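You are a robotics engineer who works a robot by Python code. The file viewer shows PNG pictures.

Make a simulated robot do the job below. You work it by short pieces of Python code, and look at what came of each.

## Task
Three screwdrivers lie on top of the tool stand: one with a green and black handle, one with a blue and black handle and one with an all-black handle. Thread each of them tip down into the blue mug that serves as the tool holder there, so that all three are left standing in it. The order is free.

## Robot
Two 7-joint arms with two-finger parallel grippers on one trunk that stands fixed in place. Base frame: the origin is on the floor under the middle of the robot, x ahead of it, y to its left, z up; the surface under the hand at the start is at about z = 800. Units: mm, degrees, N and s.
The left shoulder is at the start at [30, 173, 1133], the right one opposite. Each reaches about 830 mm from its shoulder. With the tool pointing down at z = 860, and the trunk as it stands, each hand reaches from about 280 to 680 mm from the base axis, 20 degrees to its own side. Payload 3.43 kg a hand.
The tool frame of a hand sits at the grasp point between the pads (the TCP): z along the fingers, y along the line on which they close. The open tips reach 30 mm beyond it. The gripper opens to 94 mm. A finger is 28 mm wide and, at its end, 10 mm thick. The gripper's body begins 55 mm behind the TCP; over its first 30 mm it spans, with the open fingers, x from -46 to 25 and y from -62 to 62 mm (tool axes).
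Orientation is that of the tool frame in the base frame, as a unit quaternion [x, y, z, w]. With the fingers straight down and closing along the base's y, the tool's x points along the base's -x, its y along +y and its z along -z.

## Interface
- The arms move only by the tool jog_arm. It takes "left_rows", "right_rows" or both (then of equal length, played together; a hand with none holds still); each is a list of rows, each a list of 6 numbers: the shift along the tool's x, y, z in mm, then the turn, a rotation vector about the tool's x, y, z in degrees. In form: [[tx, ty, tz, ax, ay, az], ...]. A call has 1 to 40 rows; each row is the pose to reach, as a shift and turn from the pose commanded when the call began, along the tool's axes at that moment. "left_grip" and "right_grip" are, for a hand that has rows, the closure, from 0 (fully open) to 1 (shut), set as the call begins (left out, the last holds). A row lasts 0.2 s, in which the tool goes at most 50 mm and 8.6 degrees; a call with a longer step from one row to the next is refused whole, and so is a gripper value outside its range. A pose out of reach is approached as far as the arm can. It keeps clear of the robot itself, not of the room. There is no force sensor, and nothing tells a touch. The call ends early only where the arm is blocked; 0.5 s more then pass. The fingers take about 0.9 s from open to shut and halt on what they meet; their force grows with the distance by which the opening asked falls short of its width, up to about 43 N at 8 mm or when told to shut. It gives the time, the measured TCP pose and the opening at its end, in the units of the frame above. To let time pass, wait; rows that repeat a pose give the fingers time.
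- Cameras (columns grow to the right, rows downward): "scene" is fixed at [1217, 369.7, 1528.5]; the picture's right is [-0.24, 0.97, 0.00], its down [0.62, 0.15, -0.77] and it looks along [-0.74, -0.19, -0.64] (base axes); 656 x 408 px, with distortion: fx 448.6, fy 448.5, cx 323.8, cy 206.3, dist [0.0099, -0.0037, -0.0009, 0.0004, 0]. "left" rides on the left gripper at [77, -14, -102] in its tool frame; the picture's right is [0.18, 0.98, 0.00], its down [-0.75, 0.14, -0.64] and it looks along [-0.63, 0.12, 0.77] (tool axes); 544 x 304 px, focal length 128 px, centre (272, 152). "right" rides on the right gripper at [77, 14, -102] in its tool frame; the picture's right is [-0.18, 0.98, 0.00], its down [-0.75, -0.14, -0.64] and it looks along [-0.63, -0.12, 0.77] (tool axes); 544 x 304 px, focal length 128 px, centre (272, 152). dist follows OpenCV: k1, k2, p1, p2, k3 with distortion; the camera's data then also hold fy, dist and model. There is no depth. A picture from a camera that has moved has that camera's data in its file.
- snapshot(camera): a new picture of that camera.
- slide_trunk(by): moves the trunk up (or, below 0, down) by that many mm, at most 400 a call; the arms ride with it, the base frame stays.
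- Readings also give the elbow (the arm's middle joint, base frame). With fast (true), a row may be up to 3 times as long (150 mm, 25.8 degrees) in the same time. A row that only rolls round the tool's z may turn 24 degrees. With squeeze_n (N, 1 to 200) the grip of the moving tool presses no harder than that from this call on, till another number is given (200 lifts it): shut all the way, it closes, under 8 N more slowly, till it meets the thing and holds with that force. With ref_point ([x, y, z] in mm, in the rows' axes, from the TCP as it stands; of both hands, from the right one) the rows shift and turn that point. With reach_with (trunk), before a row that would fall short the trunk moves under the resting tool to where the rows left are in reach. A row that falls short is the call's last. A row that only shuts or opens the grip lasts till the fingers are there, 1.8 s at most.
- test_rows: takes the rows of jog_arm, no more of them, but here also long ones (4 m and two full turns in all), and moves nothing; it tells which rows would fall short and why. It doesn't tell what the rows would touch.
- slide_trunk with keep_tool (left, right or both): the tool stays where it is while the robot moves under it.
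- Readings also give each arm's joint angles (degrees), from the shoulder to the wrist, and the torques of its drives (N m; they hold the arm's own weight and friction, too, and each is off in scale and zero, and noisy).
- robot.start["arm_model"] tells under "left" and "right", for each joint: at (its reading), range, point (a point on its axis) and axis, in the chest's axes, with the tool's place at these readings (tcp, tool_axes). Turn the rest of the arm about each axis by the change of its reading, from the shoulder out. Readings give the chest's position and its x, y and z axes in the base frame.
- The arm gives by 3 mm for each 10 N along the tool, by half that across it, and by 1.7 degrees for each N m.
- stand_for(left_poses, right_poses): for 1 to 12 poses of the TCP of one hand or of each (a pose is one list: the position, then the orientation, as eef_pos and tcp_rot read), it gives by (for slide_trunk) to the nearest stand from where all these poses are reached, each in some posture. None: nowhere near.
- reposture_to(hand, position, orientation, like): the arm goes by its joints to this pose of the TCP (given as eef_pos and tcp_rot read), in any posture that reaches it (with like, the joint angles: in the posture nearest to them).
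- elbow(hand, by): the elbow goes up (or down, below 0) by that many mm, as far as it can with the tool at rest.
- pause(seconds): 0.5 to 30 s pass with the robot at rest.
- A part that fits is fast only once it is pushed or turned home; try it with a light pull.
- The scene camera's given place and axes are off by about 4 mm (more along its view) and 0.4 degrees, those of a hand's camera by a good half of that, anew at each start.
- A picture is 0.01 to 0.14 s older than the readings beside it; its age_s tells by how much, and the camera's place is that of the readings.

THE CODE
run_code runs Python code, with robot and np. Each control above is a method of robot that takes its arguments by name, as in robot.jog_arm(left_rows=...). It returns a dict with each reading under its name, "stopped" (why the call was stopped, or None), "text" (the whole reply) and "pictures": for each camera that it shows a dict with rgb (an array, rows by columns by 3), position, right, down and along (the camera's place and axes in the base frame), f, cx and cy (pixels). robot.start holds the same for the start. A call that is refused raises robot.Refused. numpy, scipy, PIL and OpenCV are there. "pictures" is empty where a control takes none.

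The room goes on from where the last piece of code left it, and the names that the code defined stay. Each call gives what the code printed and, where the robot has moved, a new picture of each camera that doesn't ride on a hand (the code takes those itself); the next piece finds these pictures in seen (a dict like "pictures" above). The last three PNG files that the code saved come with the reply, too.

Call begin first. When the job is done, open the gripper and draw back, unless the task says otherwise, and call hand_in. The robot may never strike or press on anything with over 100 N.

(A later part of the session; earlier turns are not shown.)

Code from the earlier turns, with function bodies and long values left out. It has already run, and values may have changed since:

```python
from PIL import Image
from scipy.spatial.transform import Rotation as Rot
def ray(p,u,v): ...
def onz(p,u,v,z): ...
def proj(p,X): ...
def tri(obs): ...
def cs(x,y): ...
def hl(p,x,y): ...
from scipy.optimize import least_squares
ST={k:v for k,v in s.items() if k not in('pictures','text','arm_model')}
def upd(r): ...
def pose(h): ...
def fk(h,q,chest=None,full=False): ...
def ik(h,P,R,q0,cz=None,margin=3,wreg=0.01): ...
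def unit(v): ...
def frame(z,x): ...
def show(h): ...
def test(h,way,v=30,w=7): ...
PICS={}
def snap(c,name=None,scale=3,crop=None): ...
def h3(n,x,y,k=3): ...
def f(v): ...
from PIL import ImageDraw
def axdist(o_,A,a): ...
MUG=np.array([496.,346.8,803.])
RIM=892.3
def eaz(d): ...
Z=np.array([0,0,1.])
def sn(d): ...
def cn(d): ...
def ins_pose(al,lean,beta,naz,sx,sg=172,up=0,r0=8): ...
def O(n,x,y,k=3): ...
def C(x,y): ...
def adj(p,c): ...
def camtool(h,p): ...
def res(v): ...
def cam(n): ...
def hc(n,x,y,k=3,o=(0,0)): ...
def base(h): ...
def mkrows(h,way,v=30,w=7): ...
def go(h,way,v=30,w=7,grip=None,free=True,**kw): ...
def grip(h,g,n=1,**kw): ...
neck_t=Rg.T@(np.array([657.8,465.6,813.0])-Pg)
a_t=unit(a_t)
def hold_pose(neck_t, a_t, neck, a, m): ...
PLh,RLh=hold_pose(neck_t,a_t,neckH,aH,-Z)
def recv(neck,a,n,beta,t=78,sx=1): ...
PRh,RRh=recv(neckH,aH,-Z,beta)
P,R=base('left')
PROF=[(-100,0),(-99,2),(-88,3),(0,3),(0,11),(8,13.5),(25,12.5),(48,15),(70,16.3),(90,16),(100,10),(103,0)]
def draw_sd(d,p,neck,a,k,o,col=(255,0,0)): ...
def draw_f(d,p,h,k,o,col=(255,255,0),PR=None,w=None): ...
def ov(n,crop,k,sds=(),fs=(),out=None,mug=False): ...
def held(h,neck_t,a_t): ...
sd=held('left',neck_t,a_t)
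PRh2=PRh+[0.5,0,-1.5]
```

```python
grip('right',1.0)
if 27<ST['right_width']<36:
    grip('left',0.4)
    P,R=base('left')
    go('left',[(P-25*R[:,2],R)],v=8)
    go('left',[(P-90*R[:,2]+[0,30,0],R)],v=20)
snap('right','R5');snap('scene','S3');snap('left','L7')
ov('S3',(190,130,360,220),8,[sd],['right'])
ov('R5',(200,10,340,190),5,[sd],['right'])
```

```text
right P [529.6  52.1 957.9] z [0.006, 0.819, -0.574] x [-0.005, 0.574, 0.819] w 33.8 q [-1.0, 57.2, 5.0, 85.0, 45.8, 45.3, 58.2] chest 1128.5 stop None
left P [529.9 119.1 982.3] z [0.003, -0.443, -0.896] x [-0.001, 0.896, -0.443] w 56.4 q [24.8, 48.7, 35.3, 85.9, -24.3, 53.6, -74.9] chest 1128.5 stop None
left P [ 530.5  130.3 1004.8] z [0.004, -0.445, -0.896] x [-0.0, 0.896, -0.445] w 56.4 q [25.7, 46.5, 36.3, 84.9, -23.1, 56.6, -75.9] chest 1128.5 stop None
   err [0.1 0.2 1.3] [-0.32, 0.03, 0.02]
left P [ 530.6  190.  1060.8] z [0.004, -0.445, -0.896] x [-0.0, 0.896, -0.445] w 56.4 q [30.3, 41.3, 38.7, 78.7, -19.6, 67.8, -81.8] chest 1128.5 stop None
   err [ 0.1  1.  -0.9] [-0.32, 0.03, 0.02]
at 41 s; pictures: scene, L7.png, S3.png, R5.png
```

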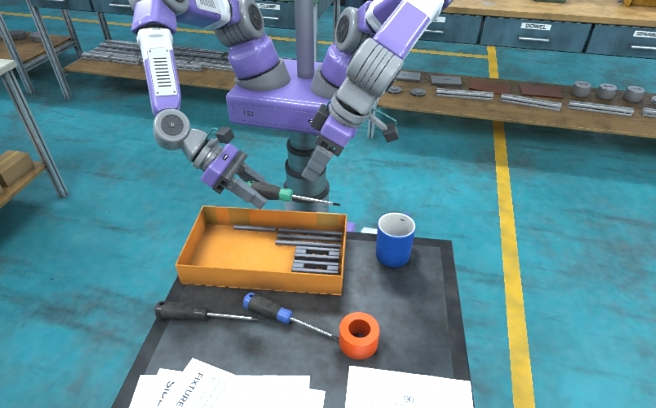

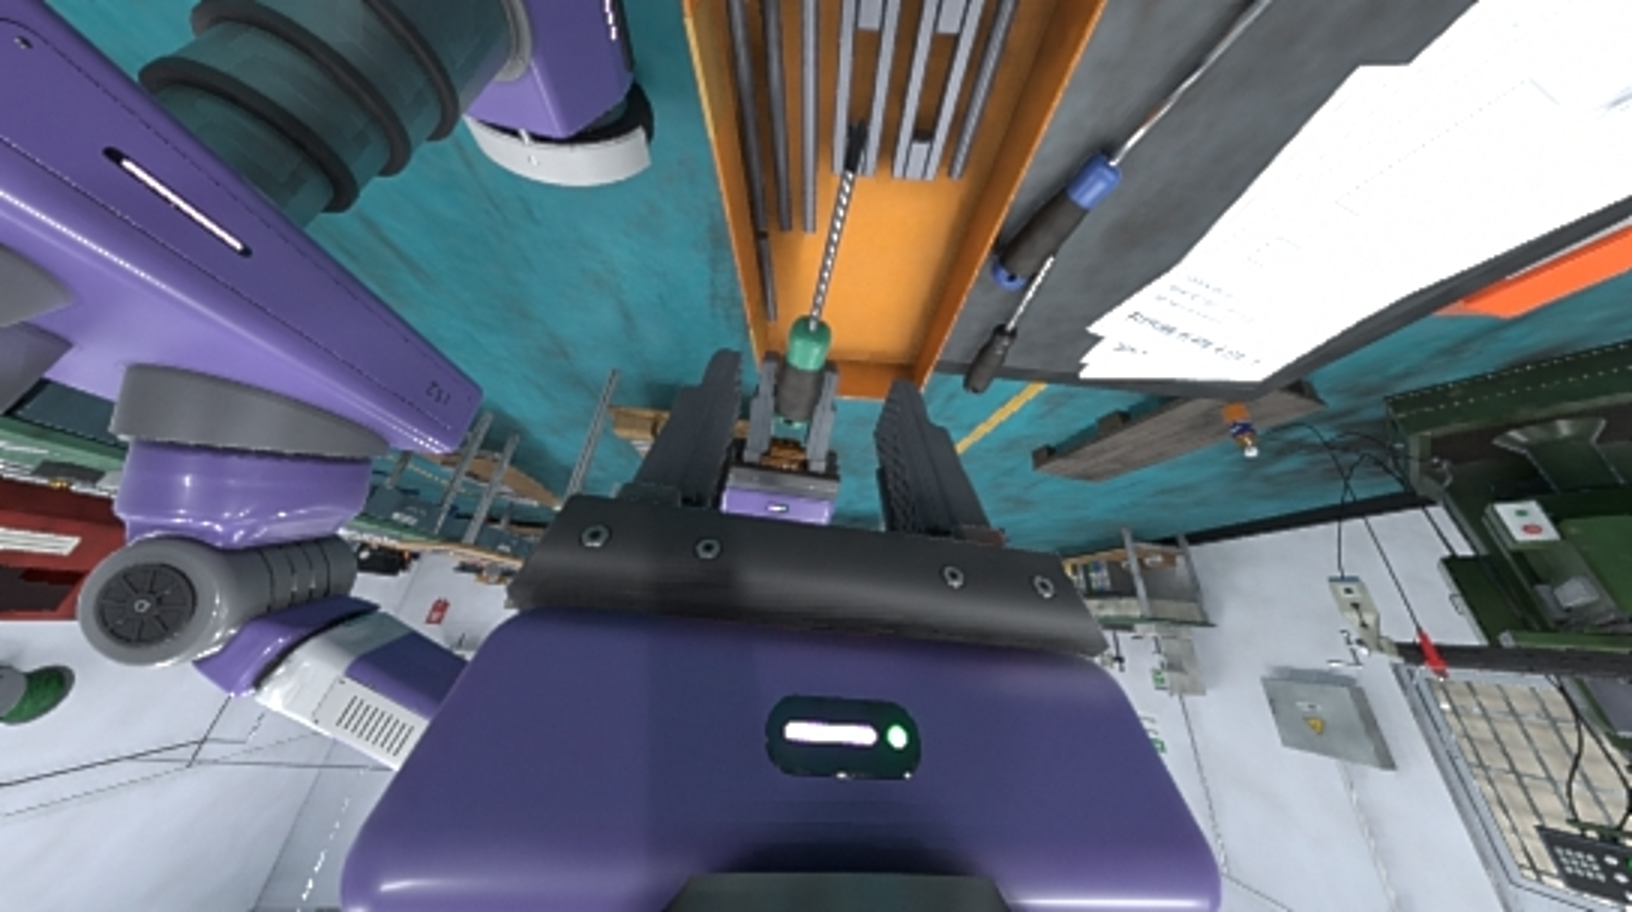

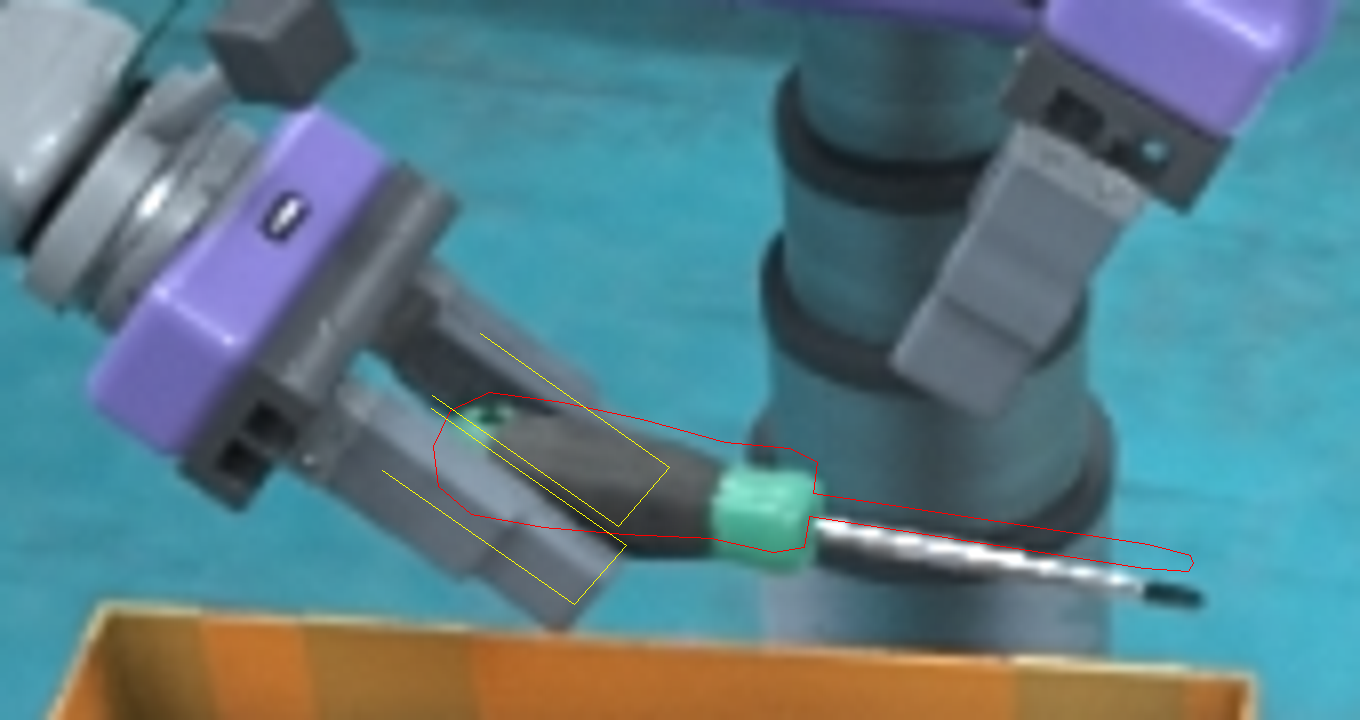

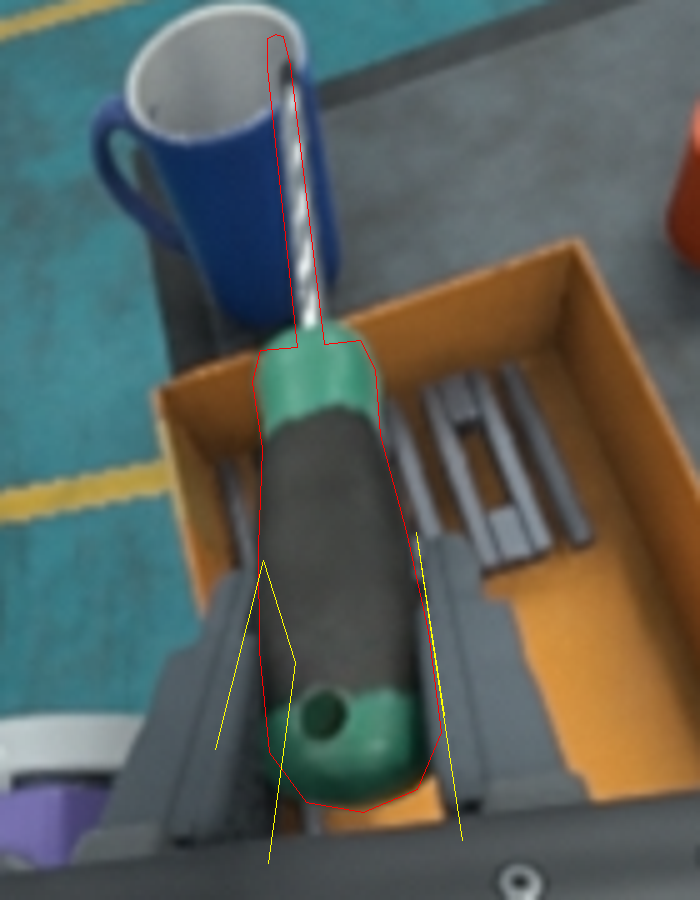

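```python
tip,e=tri([hc('S3',1202,598,8,(190,130)),hc('L7',858,120),hc('R5',287,55,5,(200,10))]);print('tip',tip,e)
se,e=tri([hc('S3',1143,589,8,(190,130)),hc('L7',849,171),hc('R5',290,83,5,(200,10))]);print('se',se,e)
nk,e=tri([hc('S3',815,524,8,(190,130)),hc('L7',813,325),hc('R5',311,350,5,(200,10))]);print('neck',nk,e)
P,R=pose('right')
butt=np.array([529.8,26.6,959.5])
a_w=unit(butt-tip);tip_r=R.T@(tip-P);a_r=R.T@a_w;print(tip_r,np.round(a_r,3).tolist())
def put_pose(tip_t,a_t,tip,a,naz):
    Ft=frame(a_t,[0,0,1]);Fw=frame(a,eaz(naz));R=Fw@Ft.T
    return np.array(tip)-R@tip_t,R
def axis(al,lean): return eaz(al)*sn(lean)+Z*cn(lean)
RvL=frame(eaz(305)*sn(28)-Z*cn(28),eaz(125))
PvL=MUG+125*eaz(125);PvL[2]=965
test('left',[([480,330,1060],RvL),(PvL,RvL)])
go('left',[([480,330,1060],RvL),(PvL,RvL)])
aI=axis(292,16)
tipI=MUG+7*eaz(292)
Wup=put_pose(tip_r,a_r,MUG+[0,0,125],aI,48)
Wmid=put_pose(tip_r,a_r,[520,230,935],axis(280,45),70)
Wdn=put_pose(tip_r,a_r,tipI,aI,48)
print(Wmid[0],Wup[0],Wdn[0])
test('right',[Wmid,Wup,Wdn])
```

```text
tip [531.8 231.8 953.9] [1.7, 1.5, 0.9]
se [532.6 216.8 955.7] [2.7, 1.9, 1.6]
neck [530.7 131.1 957. ] [1.2, 0.6, 1.5]
[100.5   1.7 149. ] [-0.555, -0.007, -0.832]
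every row is in reach
left P [424.9 449.3 964.8] z [0.266, -0.384, -0.884] x [-0.506, 0.725, -0.467] w 56.4 q [67.2, 35.2, 34.3, 89.1, -8.5, 50.9, -92.9] chest 1128.6 stop None
   err [ 0.6  0.1 -0.2] [0.14, 0.14, 0.1]
[ 542.9  105.3 1062.4] [ 515.5  301.2 1100.7] [518.1 294.7 975.7]
every row is in reach
at 44 s; pictures: scene
```

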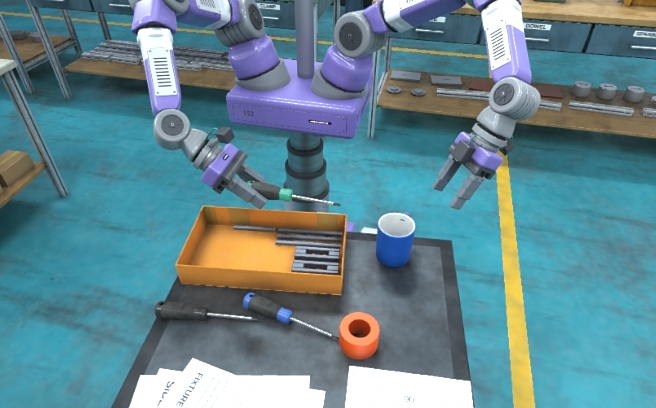

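```python
def trace(h,way,pts,v=30,w=7):
    rows=mkrows(h,way,v,w);P0,R0_=base(h)
    out=[]
    for r_ in rows:
        P=P0+R0_@np.array(r_[:3]);R=R0_@Rot.from_rotvec(np.radians(r_[3:])).as_matrix()
        out.append(np.concatenate([P+R@np.array(p,float) for p in pts]))
    return np.array(out)
T=trace('right',[Wmid,Wup],[tip_r,[77,14,-102]]);print(T[::2].round(0),len(T))
if T[:,2].min()>915 and T[:,5].min()>950:
    go('right',[Wmid,Wup],v=25)
    snap('left','L8');snap('scene','S4');snap('right','R6')
    def sdt(h,tip_t,a_t,L=102):
        t,a=held(h,tip_t,a_t);return t+L*a,a
    sd=sdt('right',tip_r,a_r)
    ov('S4',(310,100,480,280),5,[sd],['right'],mug=True)
    ov('L8',(160,0,400,190),5,[sd],[],mug=True)
    ov('R6',(160,0,400,190),5,[sd],[],mug=True)
```

```text
[[ 524.  234.  959.  533.   16. 1086.]
 [ 510.  237.  963.  512.   22. 1094.]
 [ 497.  239.  964.  492.   25. 1097.]
 [ 486.  240.  962.  473.   26. 1096.]
 [ 479.  239.  958.  458.   26. 1091.]
 [ 475.  237.  952.  446.   23. 1083.]
 [ 475.  235.  947.  440.   20. 1073.]
 [ 479.  233.  941.  438.   15. 1062.]
 [ 487.  231.  937.  442.   11. 1051.]
 [ 498.  230.  934.  451.    6. 1042.]
 [ 512.  230.  934.  465.    3. 1034.]
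 [ 518.  248.  932.  466.   29. 1046.]
 [ 512.  283.  927.  453.   87. 1075.]
 [ 505.  316.  926.  440.  148. 1103.]
 [ 496.  347.  928.  428.  212. 1130.]] 29
right P [ 514.8  299.7 1101.9] z [0.297, 0.614, -0.731] x [-0.619, -0.459, -0.637] w 33.8 q [-41.5, 59.4, -0.8, 64.6, 6.9, 30.0, -10.4] chest 1128.6 stop None
   err [-0.7 -1.5  1.2] [-0.1, -0.28, 0.09]
at 50 s; pictures: scene, S4.png, L8.png, R6.png
```

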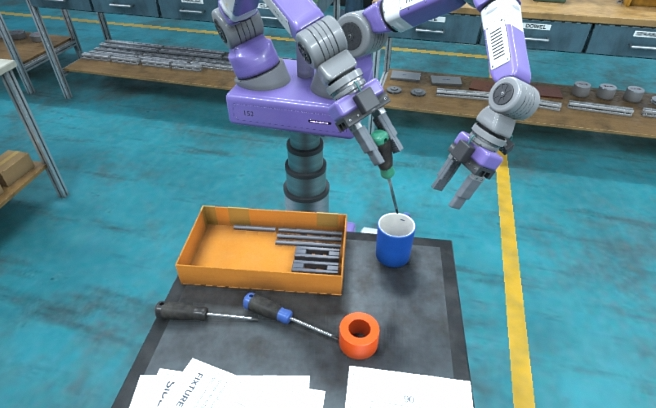

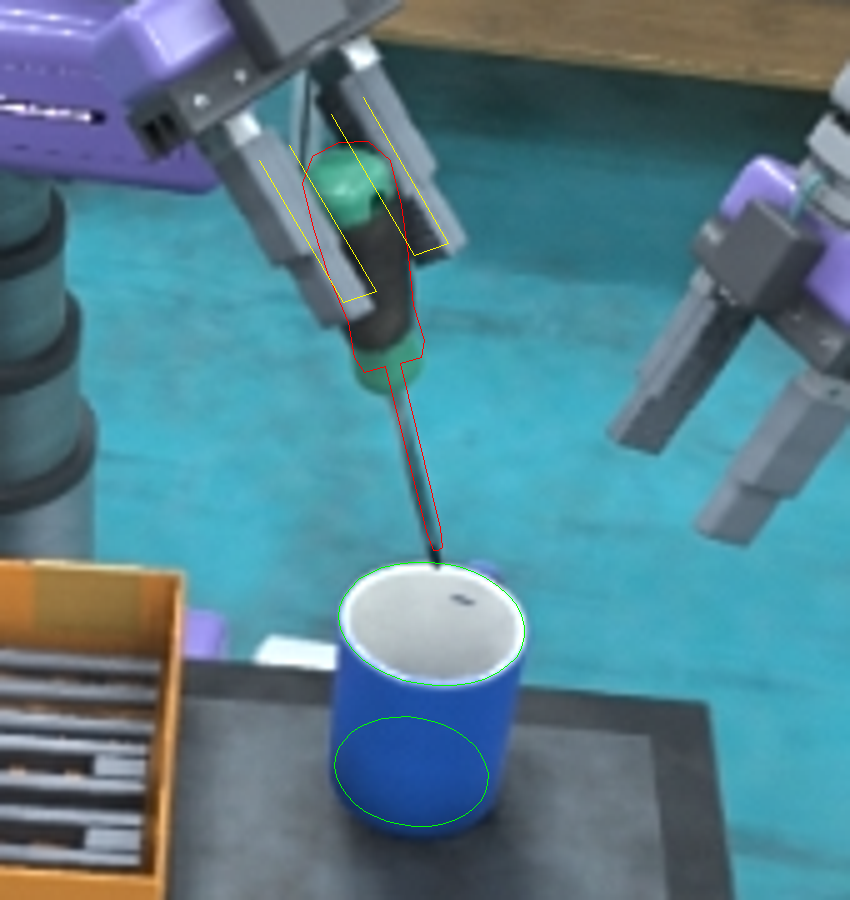

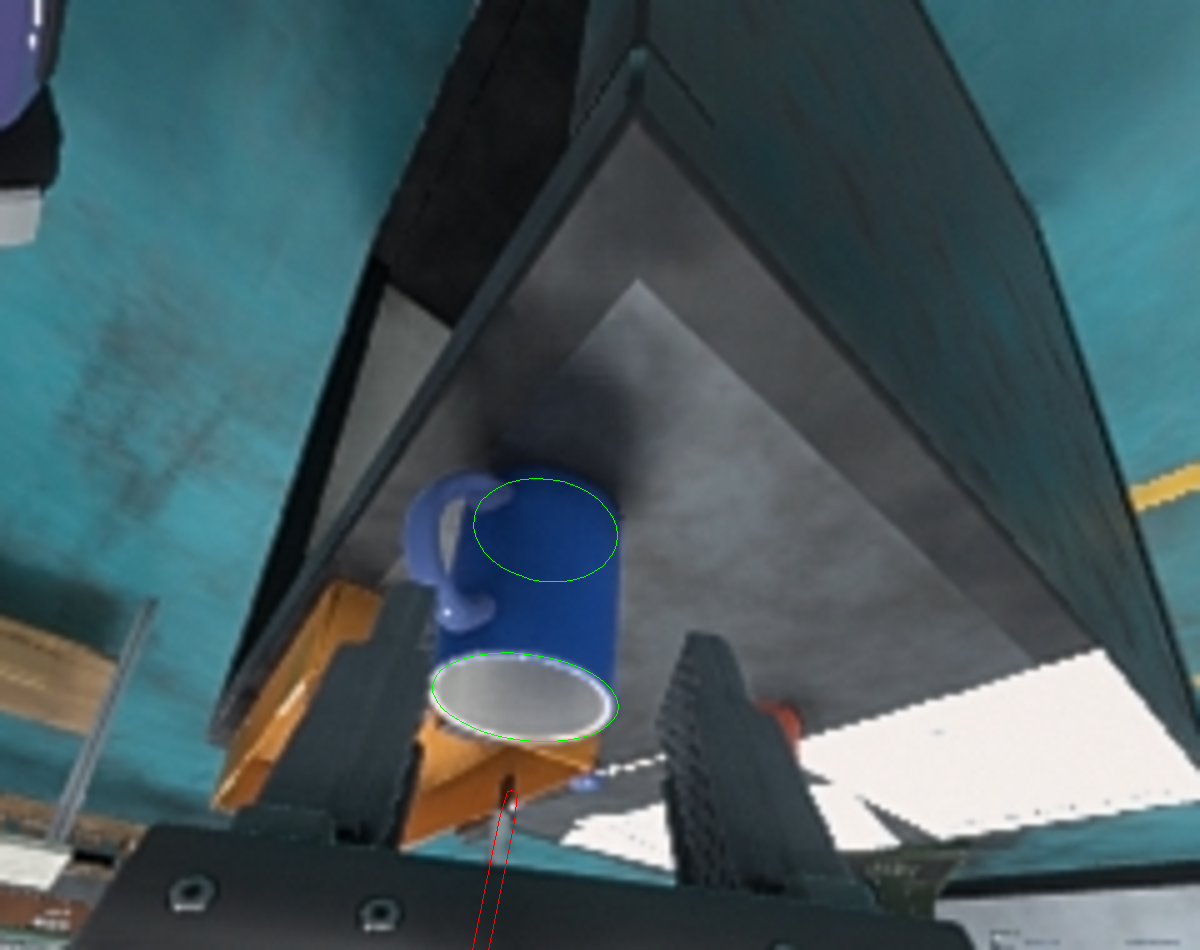

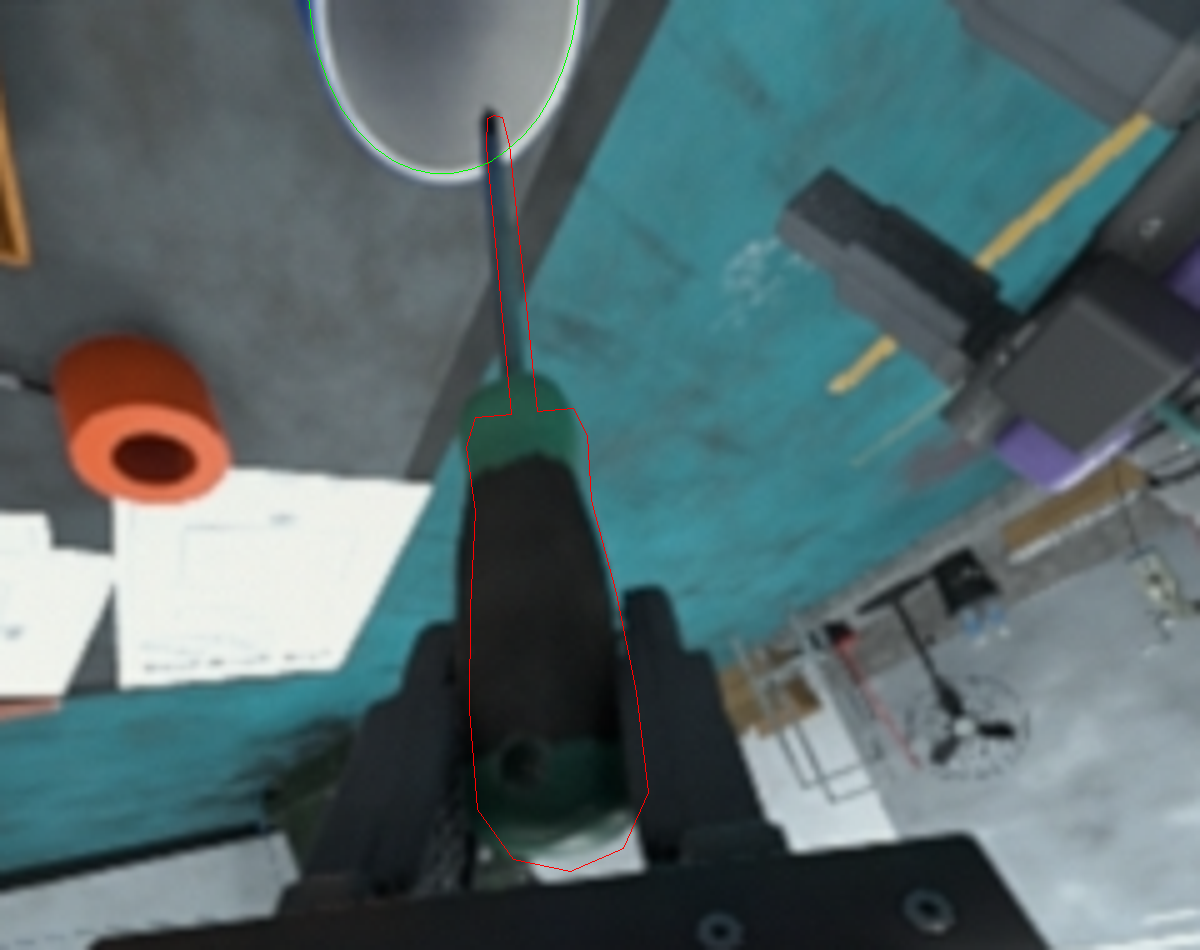

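```python
tip,e=tri([hc('S4',438,568,5,(310,100)),hc('L8',509,775,5,(160,0)),hc('R6',490,107,5,(160,0))]);print('tip',tip,e,held('right',tip_r,a_r)[0])
P,R=pose('right');t2=R.T@(tip-P);print(t2)
tip_r=0.3*tip_r+0.7*t2;a_r=unit(np.array([-13.5,0,-21.5])-tip_r);print(tip_r,np.round(a_r,3).tolist())
def tipto(h,tip_t,a_t,tip,a,naz,v=10,free=True):
    r=go(h,[put_pose(tip_t,a_t,tip,a,naz)],v=v,w=3,free=free);print('   tip',held(h,tip_t,a_t)[0],'tq',ST[h+'_joint torques']);return r
tipI=MUG+5*eaz(292)
tipto('right',tip_r,a_r,np.r_[MUG[:2]+6*eaz(292)[:2],870],aI,48,v=12)
tipto('right',tip_r,a_r,np.r_[tipI[:2],820],aI,48,v=10)
for z in(814,811,808):
    tipto('right',tip_r,a_r,np.r_[tipI[:2],z],aI,48,v=3,free=False)
snap('left','L9');snap('scene','S5');snap('right','R7')
sd=sdt('right',tip_r,a_r,100)
ov('S5',(310,130,480,280),6,[sd],[],mug=True)
ov('L9',(200,70,340,190),8,[sd],[],mug=True)
ov('R7',(160,0,400,190),5,[sd],[],mug=True)
```

```text
tip [496.1 346.1 924.6] [2.0, 2.7, 1.7] [495.6 346.2 929.4]
[103.2   0.1 152.6]
[102.4   0.6 151.5] [-0.557, -0.003, -0.831]
right P [ 517.7  295.2 1045.7] z [0.293, 0.612, -0.734] x [-0.623, -0.46, -0.632] w 33.8 q [-38.2, 62.8, 1.4, 68.4, 7.0, 23.4, -13.6] chest 1128.6 stop None
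   err [ 0.   0.2 -0.1] [-0.16, 0.14, -0.12]
   tip [497.8 341.2 869.9] tq [-3.71, -20.06, 2.77, -4.71, 0.08, -0.96, 0.31]
right P [518.1 296.6 995. ] z [0.299, 0.608, -0.735] x [-0.628, -0.455, -0.632] w 33.8 q [-36.2, 67.0, 2.7, 70.1, 6.8, 17.4, -15.3] chest 1128.6 stop None
   err [ 0.8  0.7 -0.8] [0.26, 0.06, 0.26]
   tip [498.7 342.6 819.1] tq [-4.52, -20.75, 3.13, -4.29, -0.05, -0.87, 0.4]
right P [518.3 296.1 992.7] z [0.299, 0.608, -0.735] x [-0.628, -0.455, -0.632] w 33.8 q [-35.9, 67.6, 2.9, 70.1, 6.8, 16.9, -15.6] chest 1128.6 stop None
   err [1.  0.2 2.9] [0.26, 0.06, 0.26]
   tip [498.9 342.1 816.8] tq [-4.02, -20.0, 2.46, -4.15, 0.03, -1.02, 0.27]
right P [518.6 295.9 986.8] z [0.299, 0.608, -0.735] x [-0.628, -0.455, -0.632] w 33.9 q [-35.7, 67.9, 3.0, 70.1, 6.7, 16.6, -15.7] chest 1128.6 stop None
   err [ 1.3 -0.  -0. ] [0.26, 0.06, 0.26]
   tip [499.2 341.9 810.9] tq [-3.85, -20.04, 3.5, -4.38, -0.11, -0.98, 0.37]
right P [519.5 295.5 985. ] z [0.299, 0.608, -0.735] x [-0.628, -0.455, -0.632] w 33.9 q [-35.6, 68.2, 3.1, 70.1, 6.7, 16.3, -15.8] chest 1128.6 stop None
   err [ 2.2 -0.4  1.2] [0.26, 0.06, 0.26]
   tip [500.1 341.5 809.1] tq [-4.0, -19.88, 3.04, -4.23, -0.03, -0.94, 0.35]
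at 55 s; pictures: scene, S5.png, L9.png, R7.png
```

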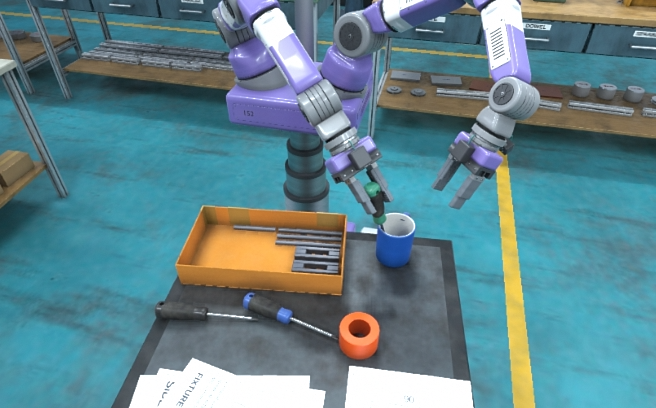

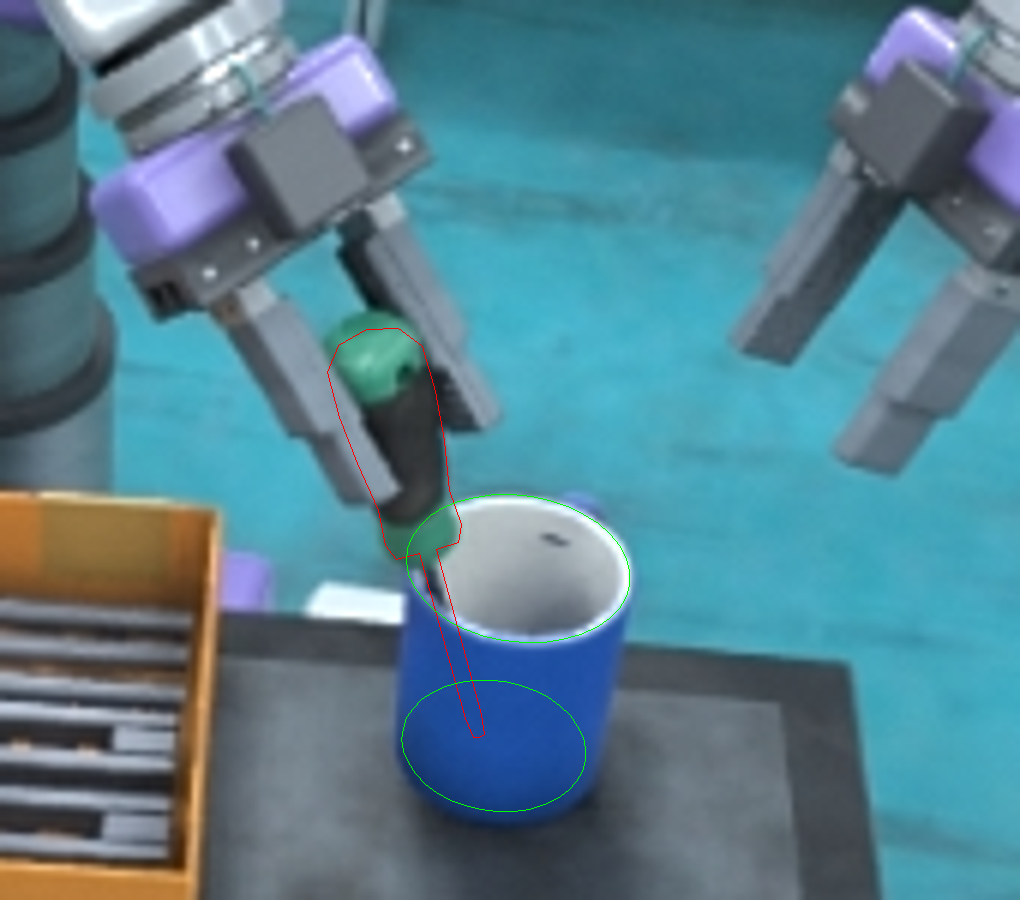

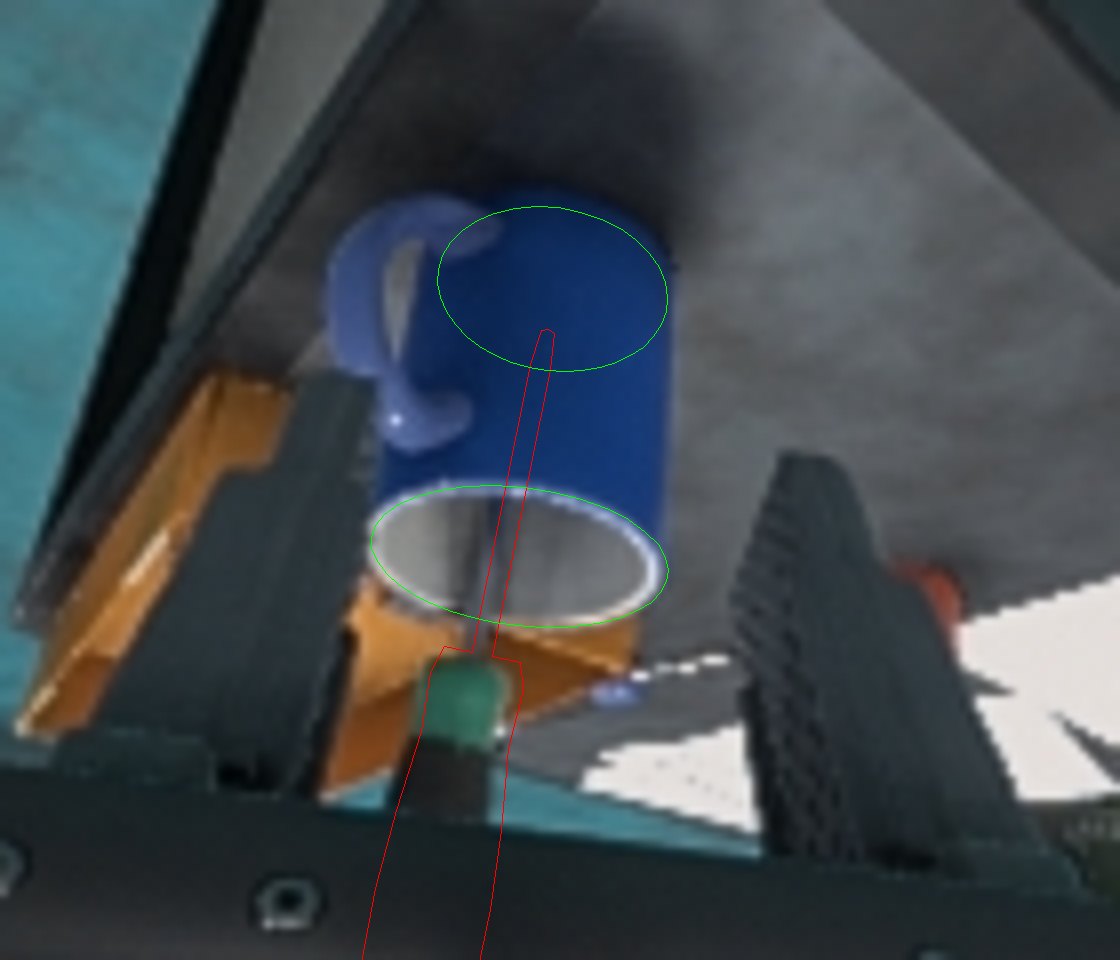

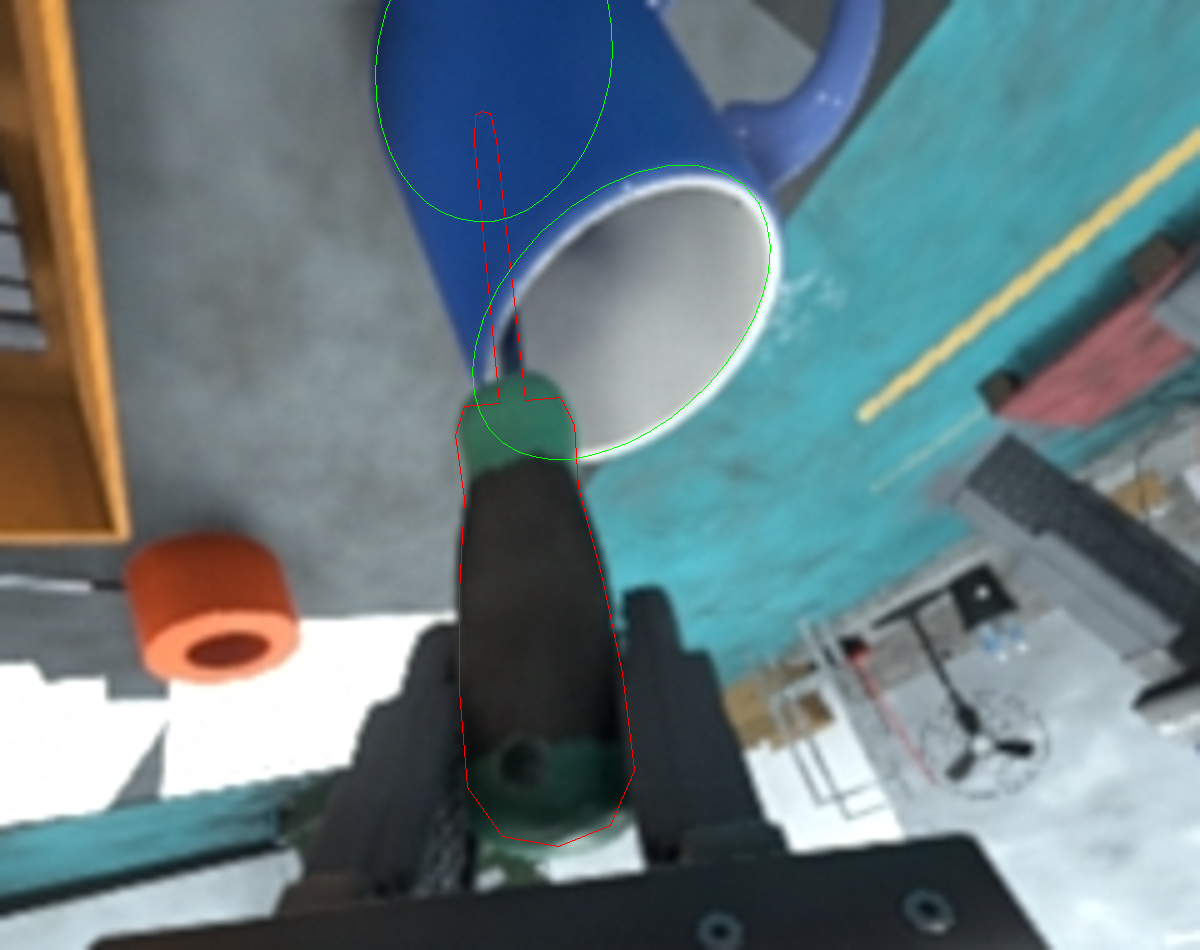

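```python
for z in(806,804,802,800):
    tipto('right',tip_r,a_r,np.r_[tipI[:2],z],aI,48,v=3,free=False)
    tq=ST['right_joint torques']
    if tq[1]>-18.8 or tq[3]>-3.4: break
snap('left','L9');snap('right','R7')
sd=sdt('right',tip_r,a_r,100)
ov('L9',(200,70,340,190),8,[sd],[],mug=True)
ov('R7',(160,0,400,190),5,[sd],[],mug=True)
```

```text
right P [518.1 296.2 983.2] z [0.295, 0.611, -0.734] x [-0.627, -0.456, -0.631] w 33.9 q [-35.4, 68.4, 3.3, 70.1, 6.7, 16.1, -16.0] chest 1128.6 stop None
   err [0.8 0.3 1.4] [-0.04, 0.08, 0.21]
   tip [498.1 342.6 807.5] tq [-3.72, -19.67, 2.95, -4.3, -0.05, -0.97, 0.35]
right P [518.  296.4 982.5] z [0.295, 0.611, -0.734] x [-0.627, -0.456, -0.631] w 33.9 q [-35.4, 68.6, 3.4, 70.1, 6.7, 16.0, -16.0] chest 1128.7 stop None
   err [0.7 0.5 2.7] [-0.04, 0.08, 0.21]
   tip [498.  342.8 806.8] tq [-3.28, -18.46, 2.81, -4.64, -0.09, -0.87, 0.25]
at 56 s; pictures: scene, L9.png, R7.png
```

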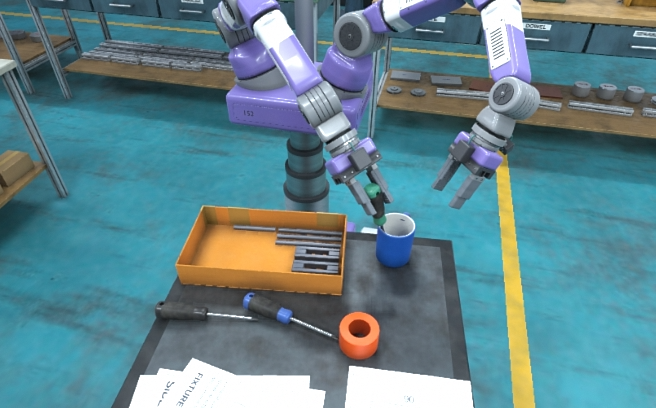

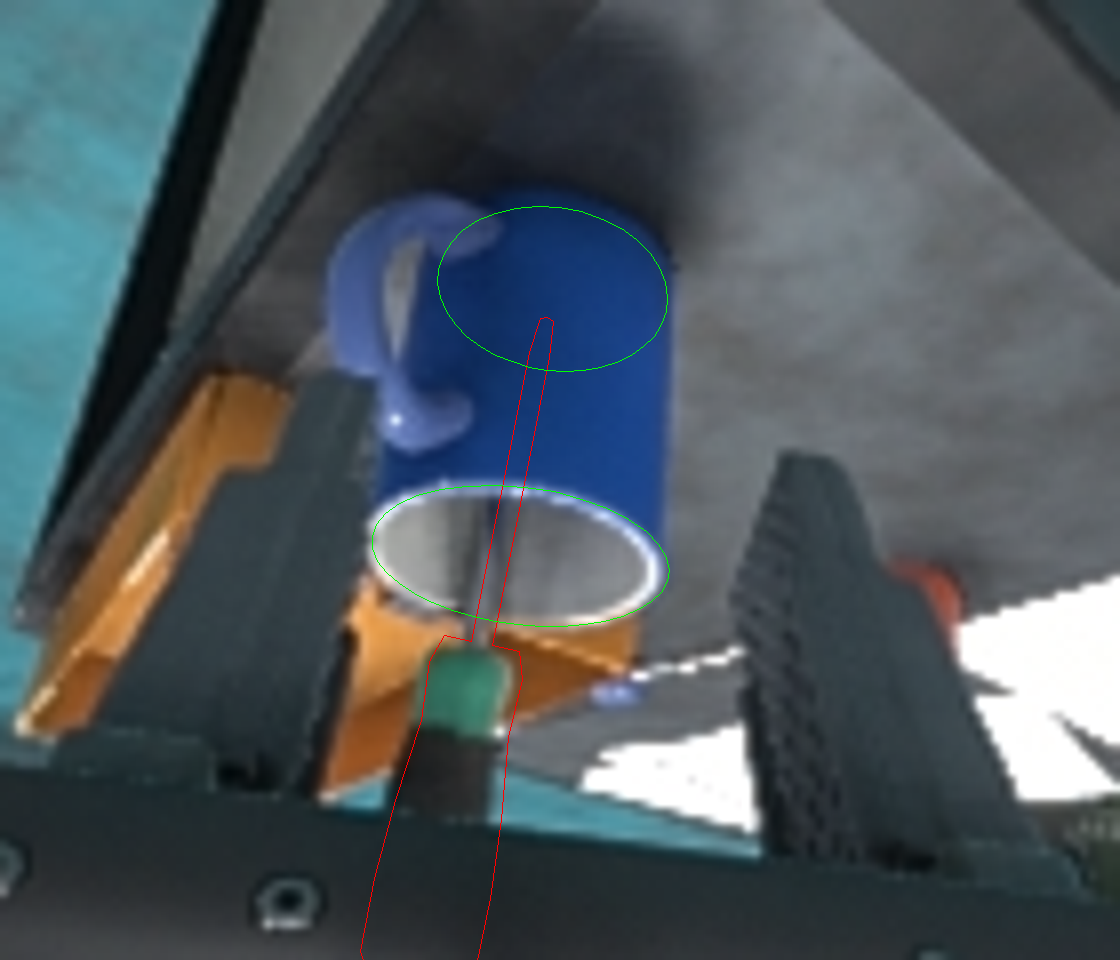

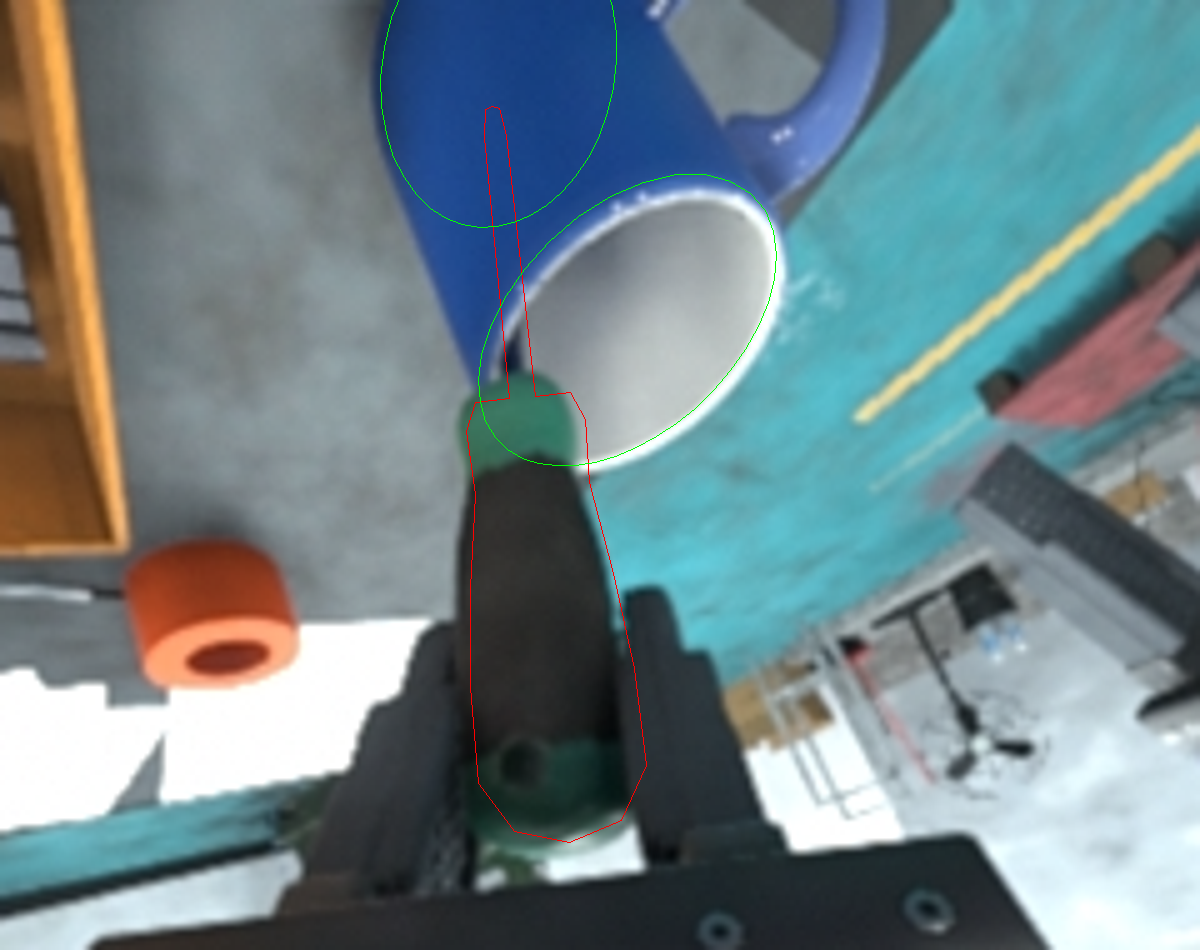

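```python
tipto('right',tip_r,a_r,np.r_[tipI[:2],802],aI,48,v=3,free=False)
print(upd(robot.pause(seconds=0.5))['right_joint torques'])
grip('right',1-39/94.)
upd(robot.pause(seconds=1.0))
snap('left','L10');snap('right','R8');snap('scene','S6')
ov('L10',(200,70,340,190),8,[sd],[],mug=True)
ov('R8',(160,0,400,190),5,[sd],[],mug=True)
ov('S6',(310,130,480,280),6,[sd],[],mug=True)
```

```text
right P [518.  296.2 982.4] z [0.298, 0.611, -0.733] x [-0.629, -0.452, -0.632] w 33.9 q [-35.3, 68.6, 3.5, 70.1, 6.7, 15.9, -16.1] chest 1128.7 stop None
   err [0.7 0.3 4.6] [0.09, -0.04, 0.42]
   tip [498.3 342.9 806.7] tq [-2.74, -15.93, 2.49, -2.71, -0.19, -0.53, 0.23]
[-3.18, -16.51, 2.35, -2.47, -0.24, -0.46, 0.24]
right P [518.6 295.6 978.3] z [0.298, 0.609, -0.735] x [-0.625, -0.458, -0.632] w 39.0 q [-35.2, 68.9, 3.5, 70.0, 6.5, 15.9, -16.3] chest 1128.6 stop None
at 58 s; pictures: scene, L10.png, R8.png, S6.png
```

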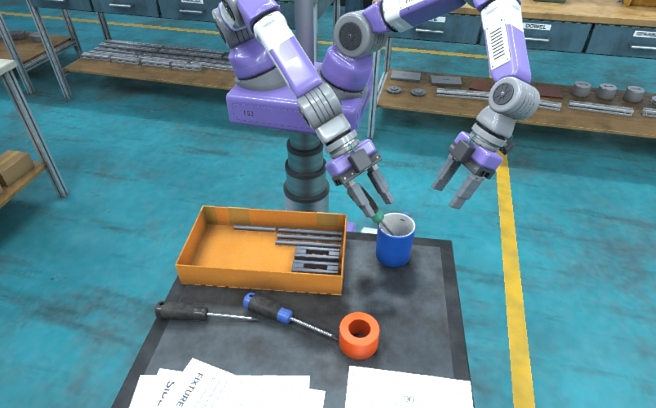

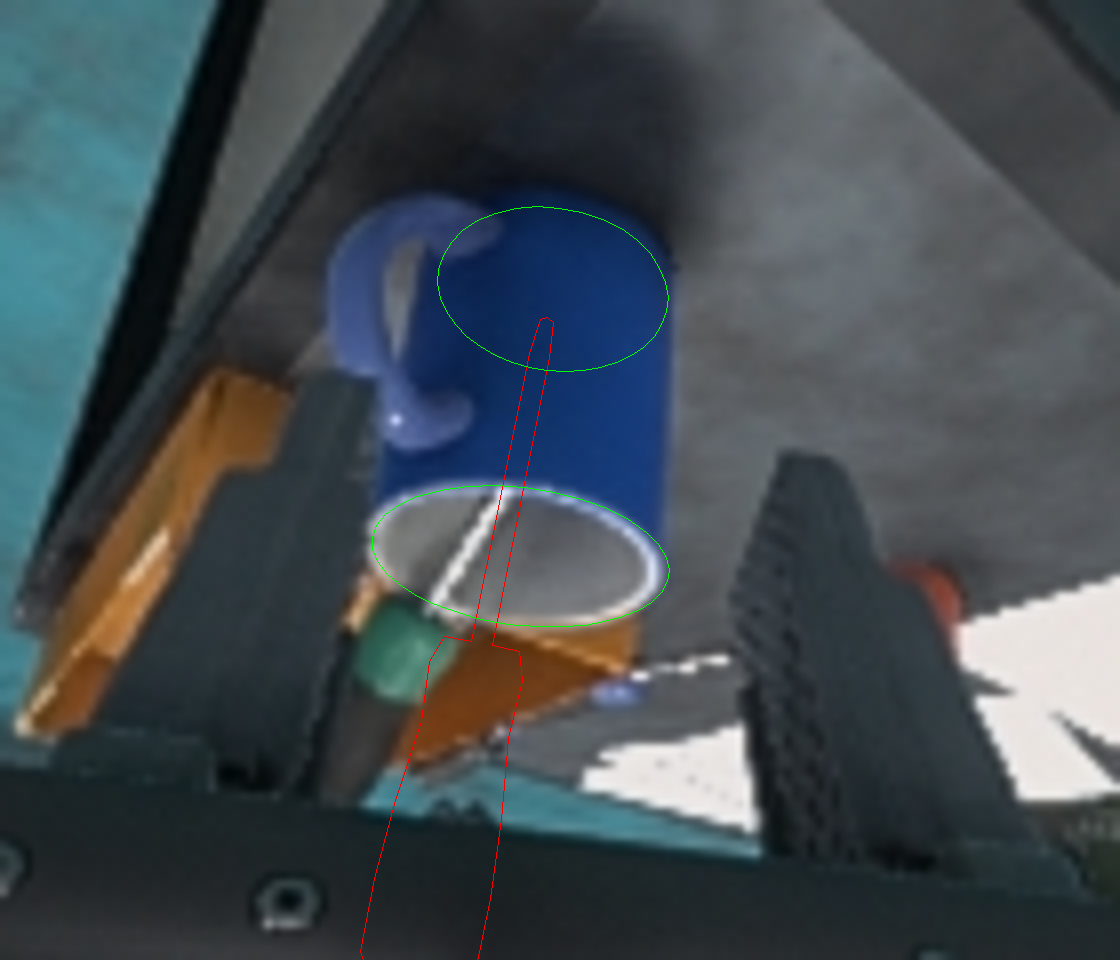

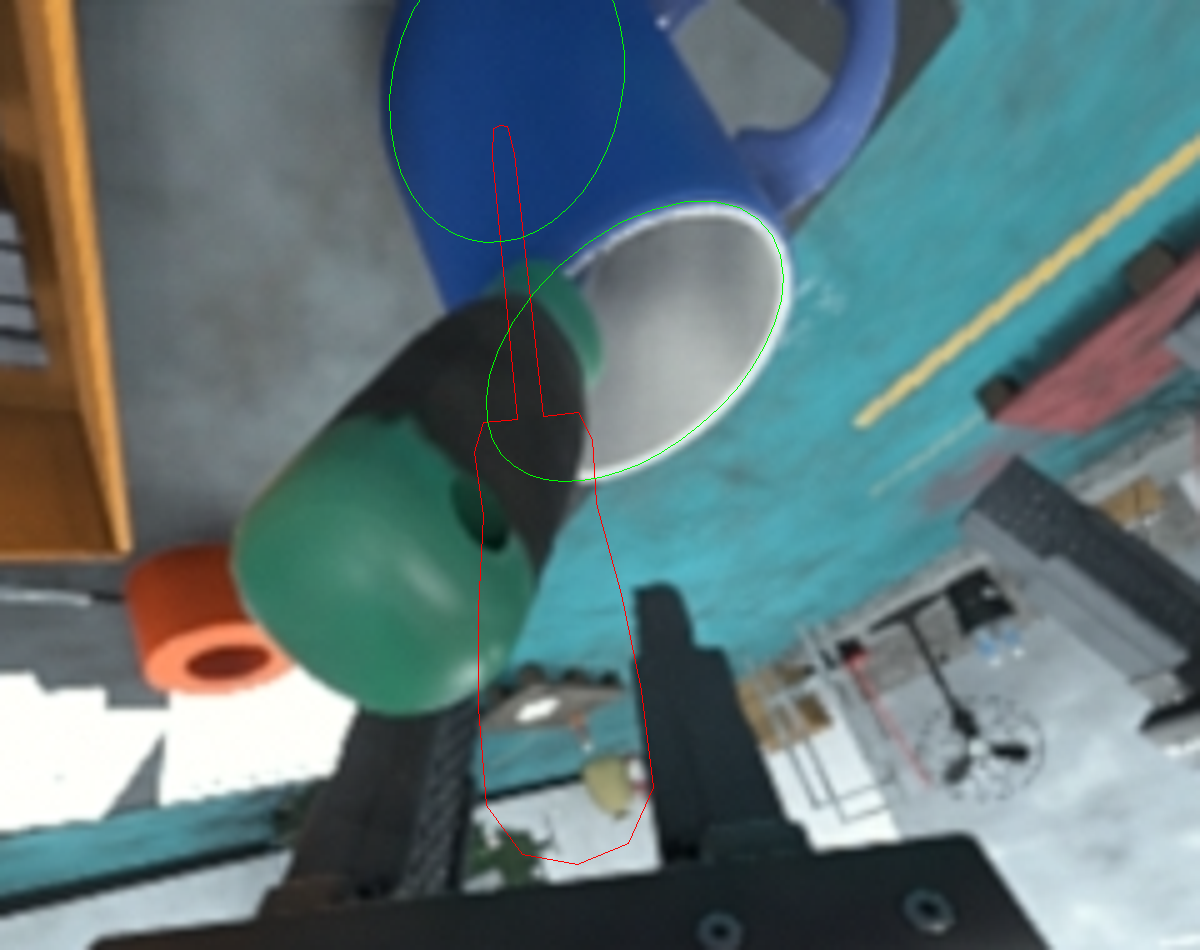

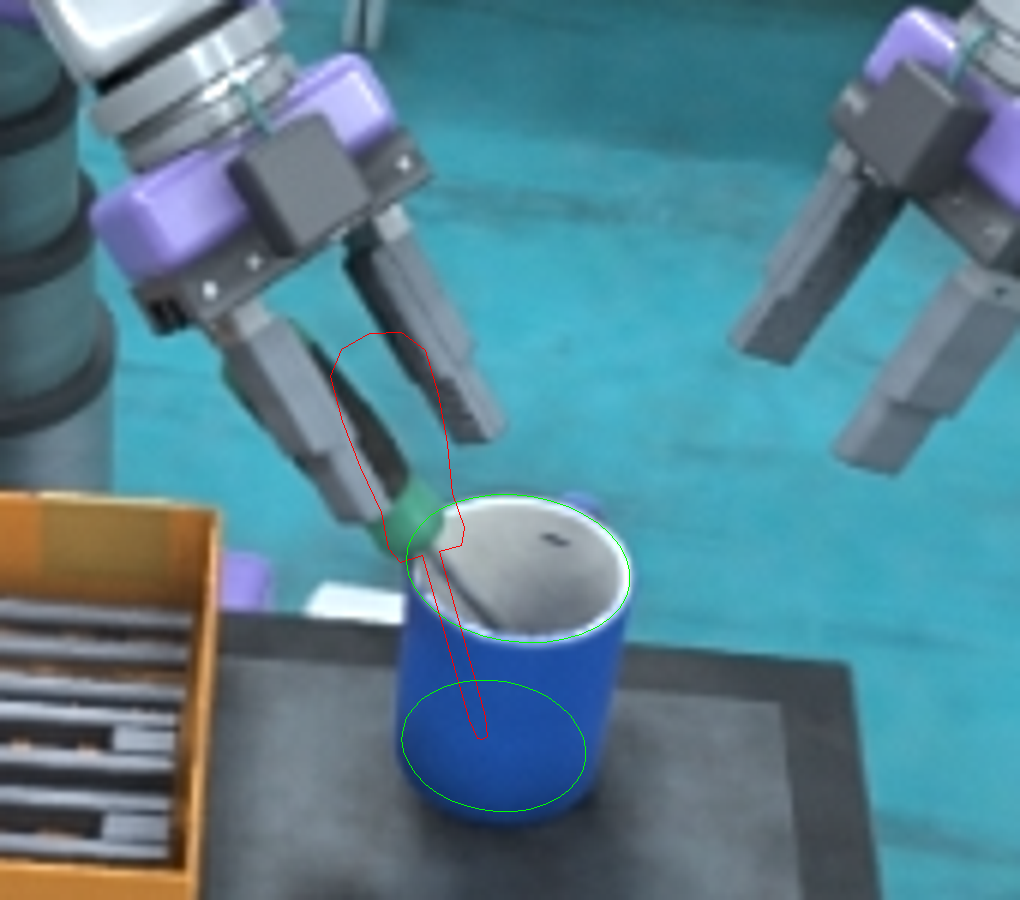

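```python
nk,e=tri([hc('S6',424,545,6,(310,130)),hc('L10',425,618,8,(200,70))]);print('neck',nk,e)
bt,e=tri([hc('S6',262,362,6,(310,130)),hc('R8',385,565,5,(160,0))]);print('butt ctr',bt,e)
def fit_sd(obs,neck0,a0):
    # obs: (ray, t or None): points on the axis
    def f(v):
        a=axis(v[3],v[4]);out=[]
        for o_,t in obs:
            o,d=ray(*o_)
            if t is None:
                n=unit(np.cross(a,d));out.append((o-v[:3])@n)
            else:
                X=v[:3]+t*a-o;out+=list(X-d*(X@d))
        return out
    o=least_squares(f,np.r_[neck0,a0]);print('fit',o.x,o.fun,'tip',o.x[:3]-102*axis(*o.x[3:]),'butt',o.x[:3]+103*axis(*o.x[3:]));return o.x[:3],axis(*o.x[3:])
sdG=fit_sd([(hc('S6',424,545,6,(310,130)),0),(hc('L10',425,618,8,(200,70)),0),(hc('S6',495,625,6,(310,130)),None),(hc('L10',507,490,8,(200,70)),None),(hc('R8',385,565,5,(160,0)),88)],nk,[260,35])
P,R=pose('right')
for t in(0,30,60,90,103):print(t,R.T@(sdG[0]+t*sdG[1]-P))
print(R.T@Z)
```

```text
neck [494.7 311.7 896.9] [3.0, 3.0]
butt ctr [489.9 251.9 960.8] [0.6, 0.6]
fit [493.9 311.4 896.2 266.1  42.3] [-1.4 -2.   1.8  0.6  1.7 -2.5  0.1 -0.7  0.2  0.   0.3] tip [498.6 379.9 820.7] butt [489.2 242.3 972.4]
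0 [60.1  7.8 62.7]
30 [56.2  1.3 33.7]
60 [52.3 -5.2  4.7]
90 [ 48.4 -11.7 -24.4]
103 [ 46.8 -14.6 -36.9]
[-0.6  0.2 -0.7]
at 58 s; pictures: none, as the robot has not moved
```

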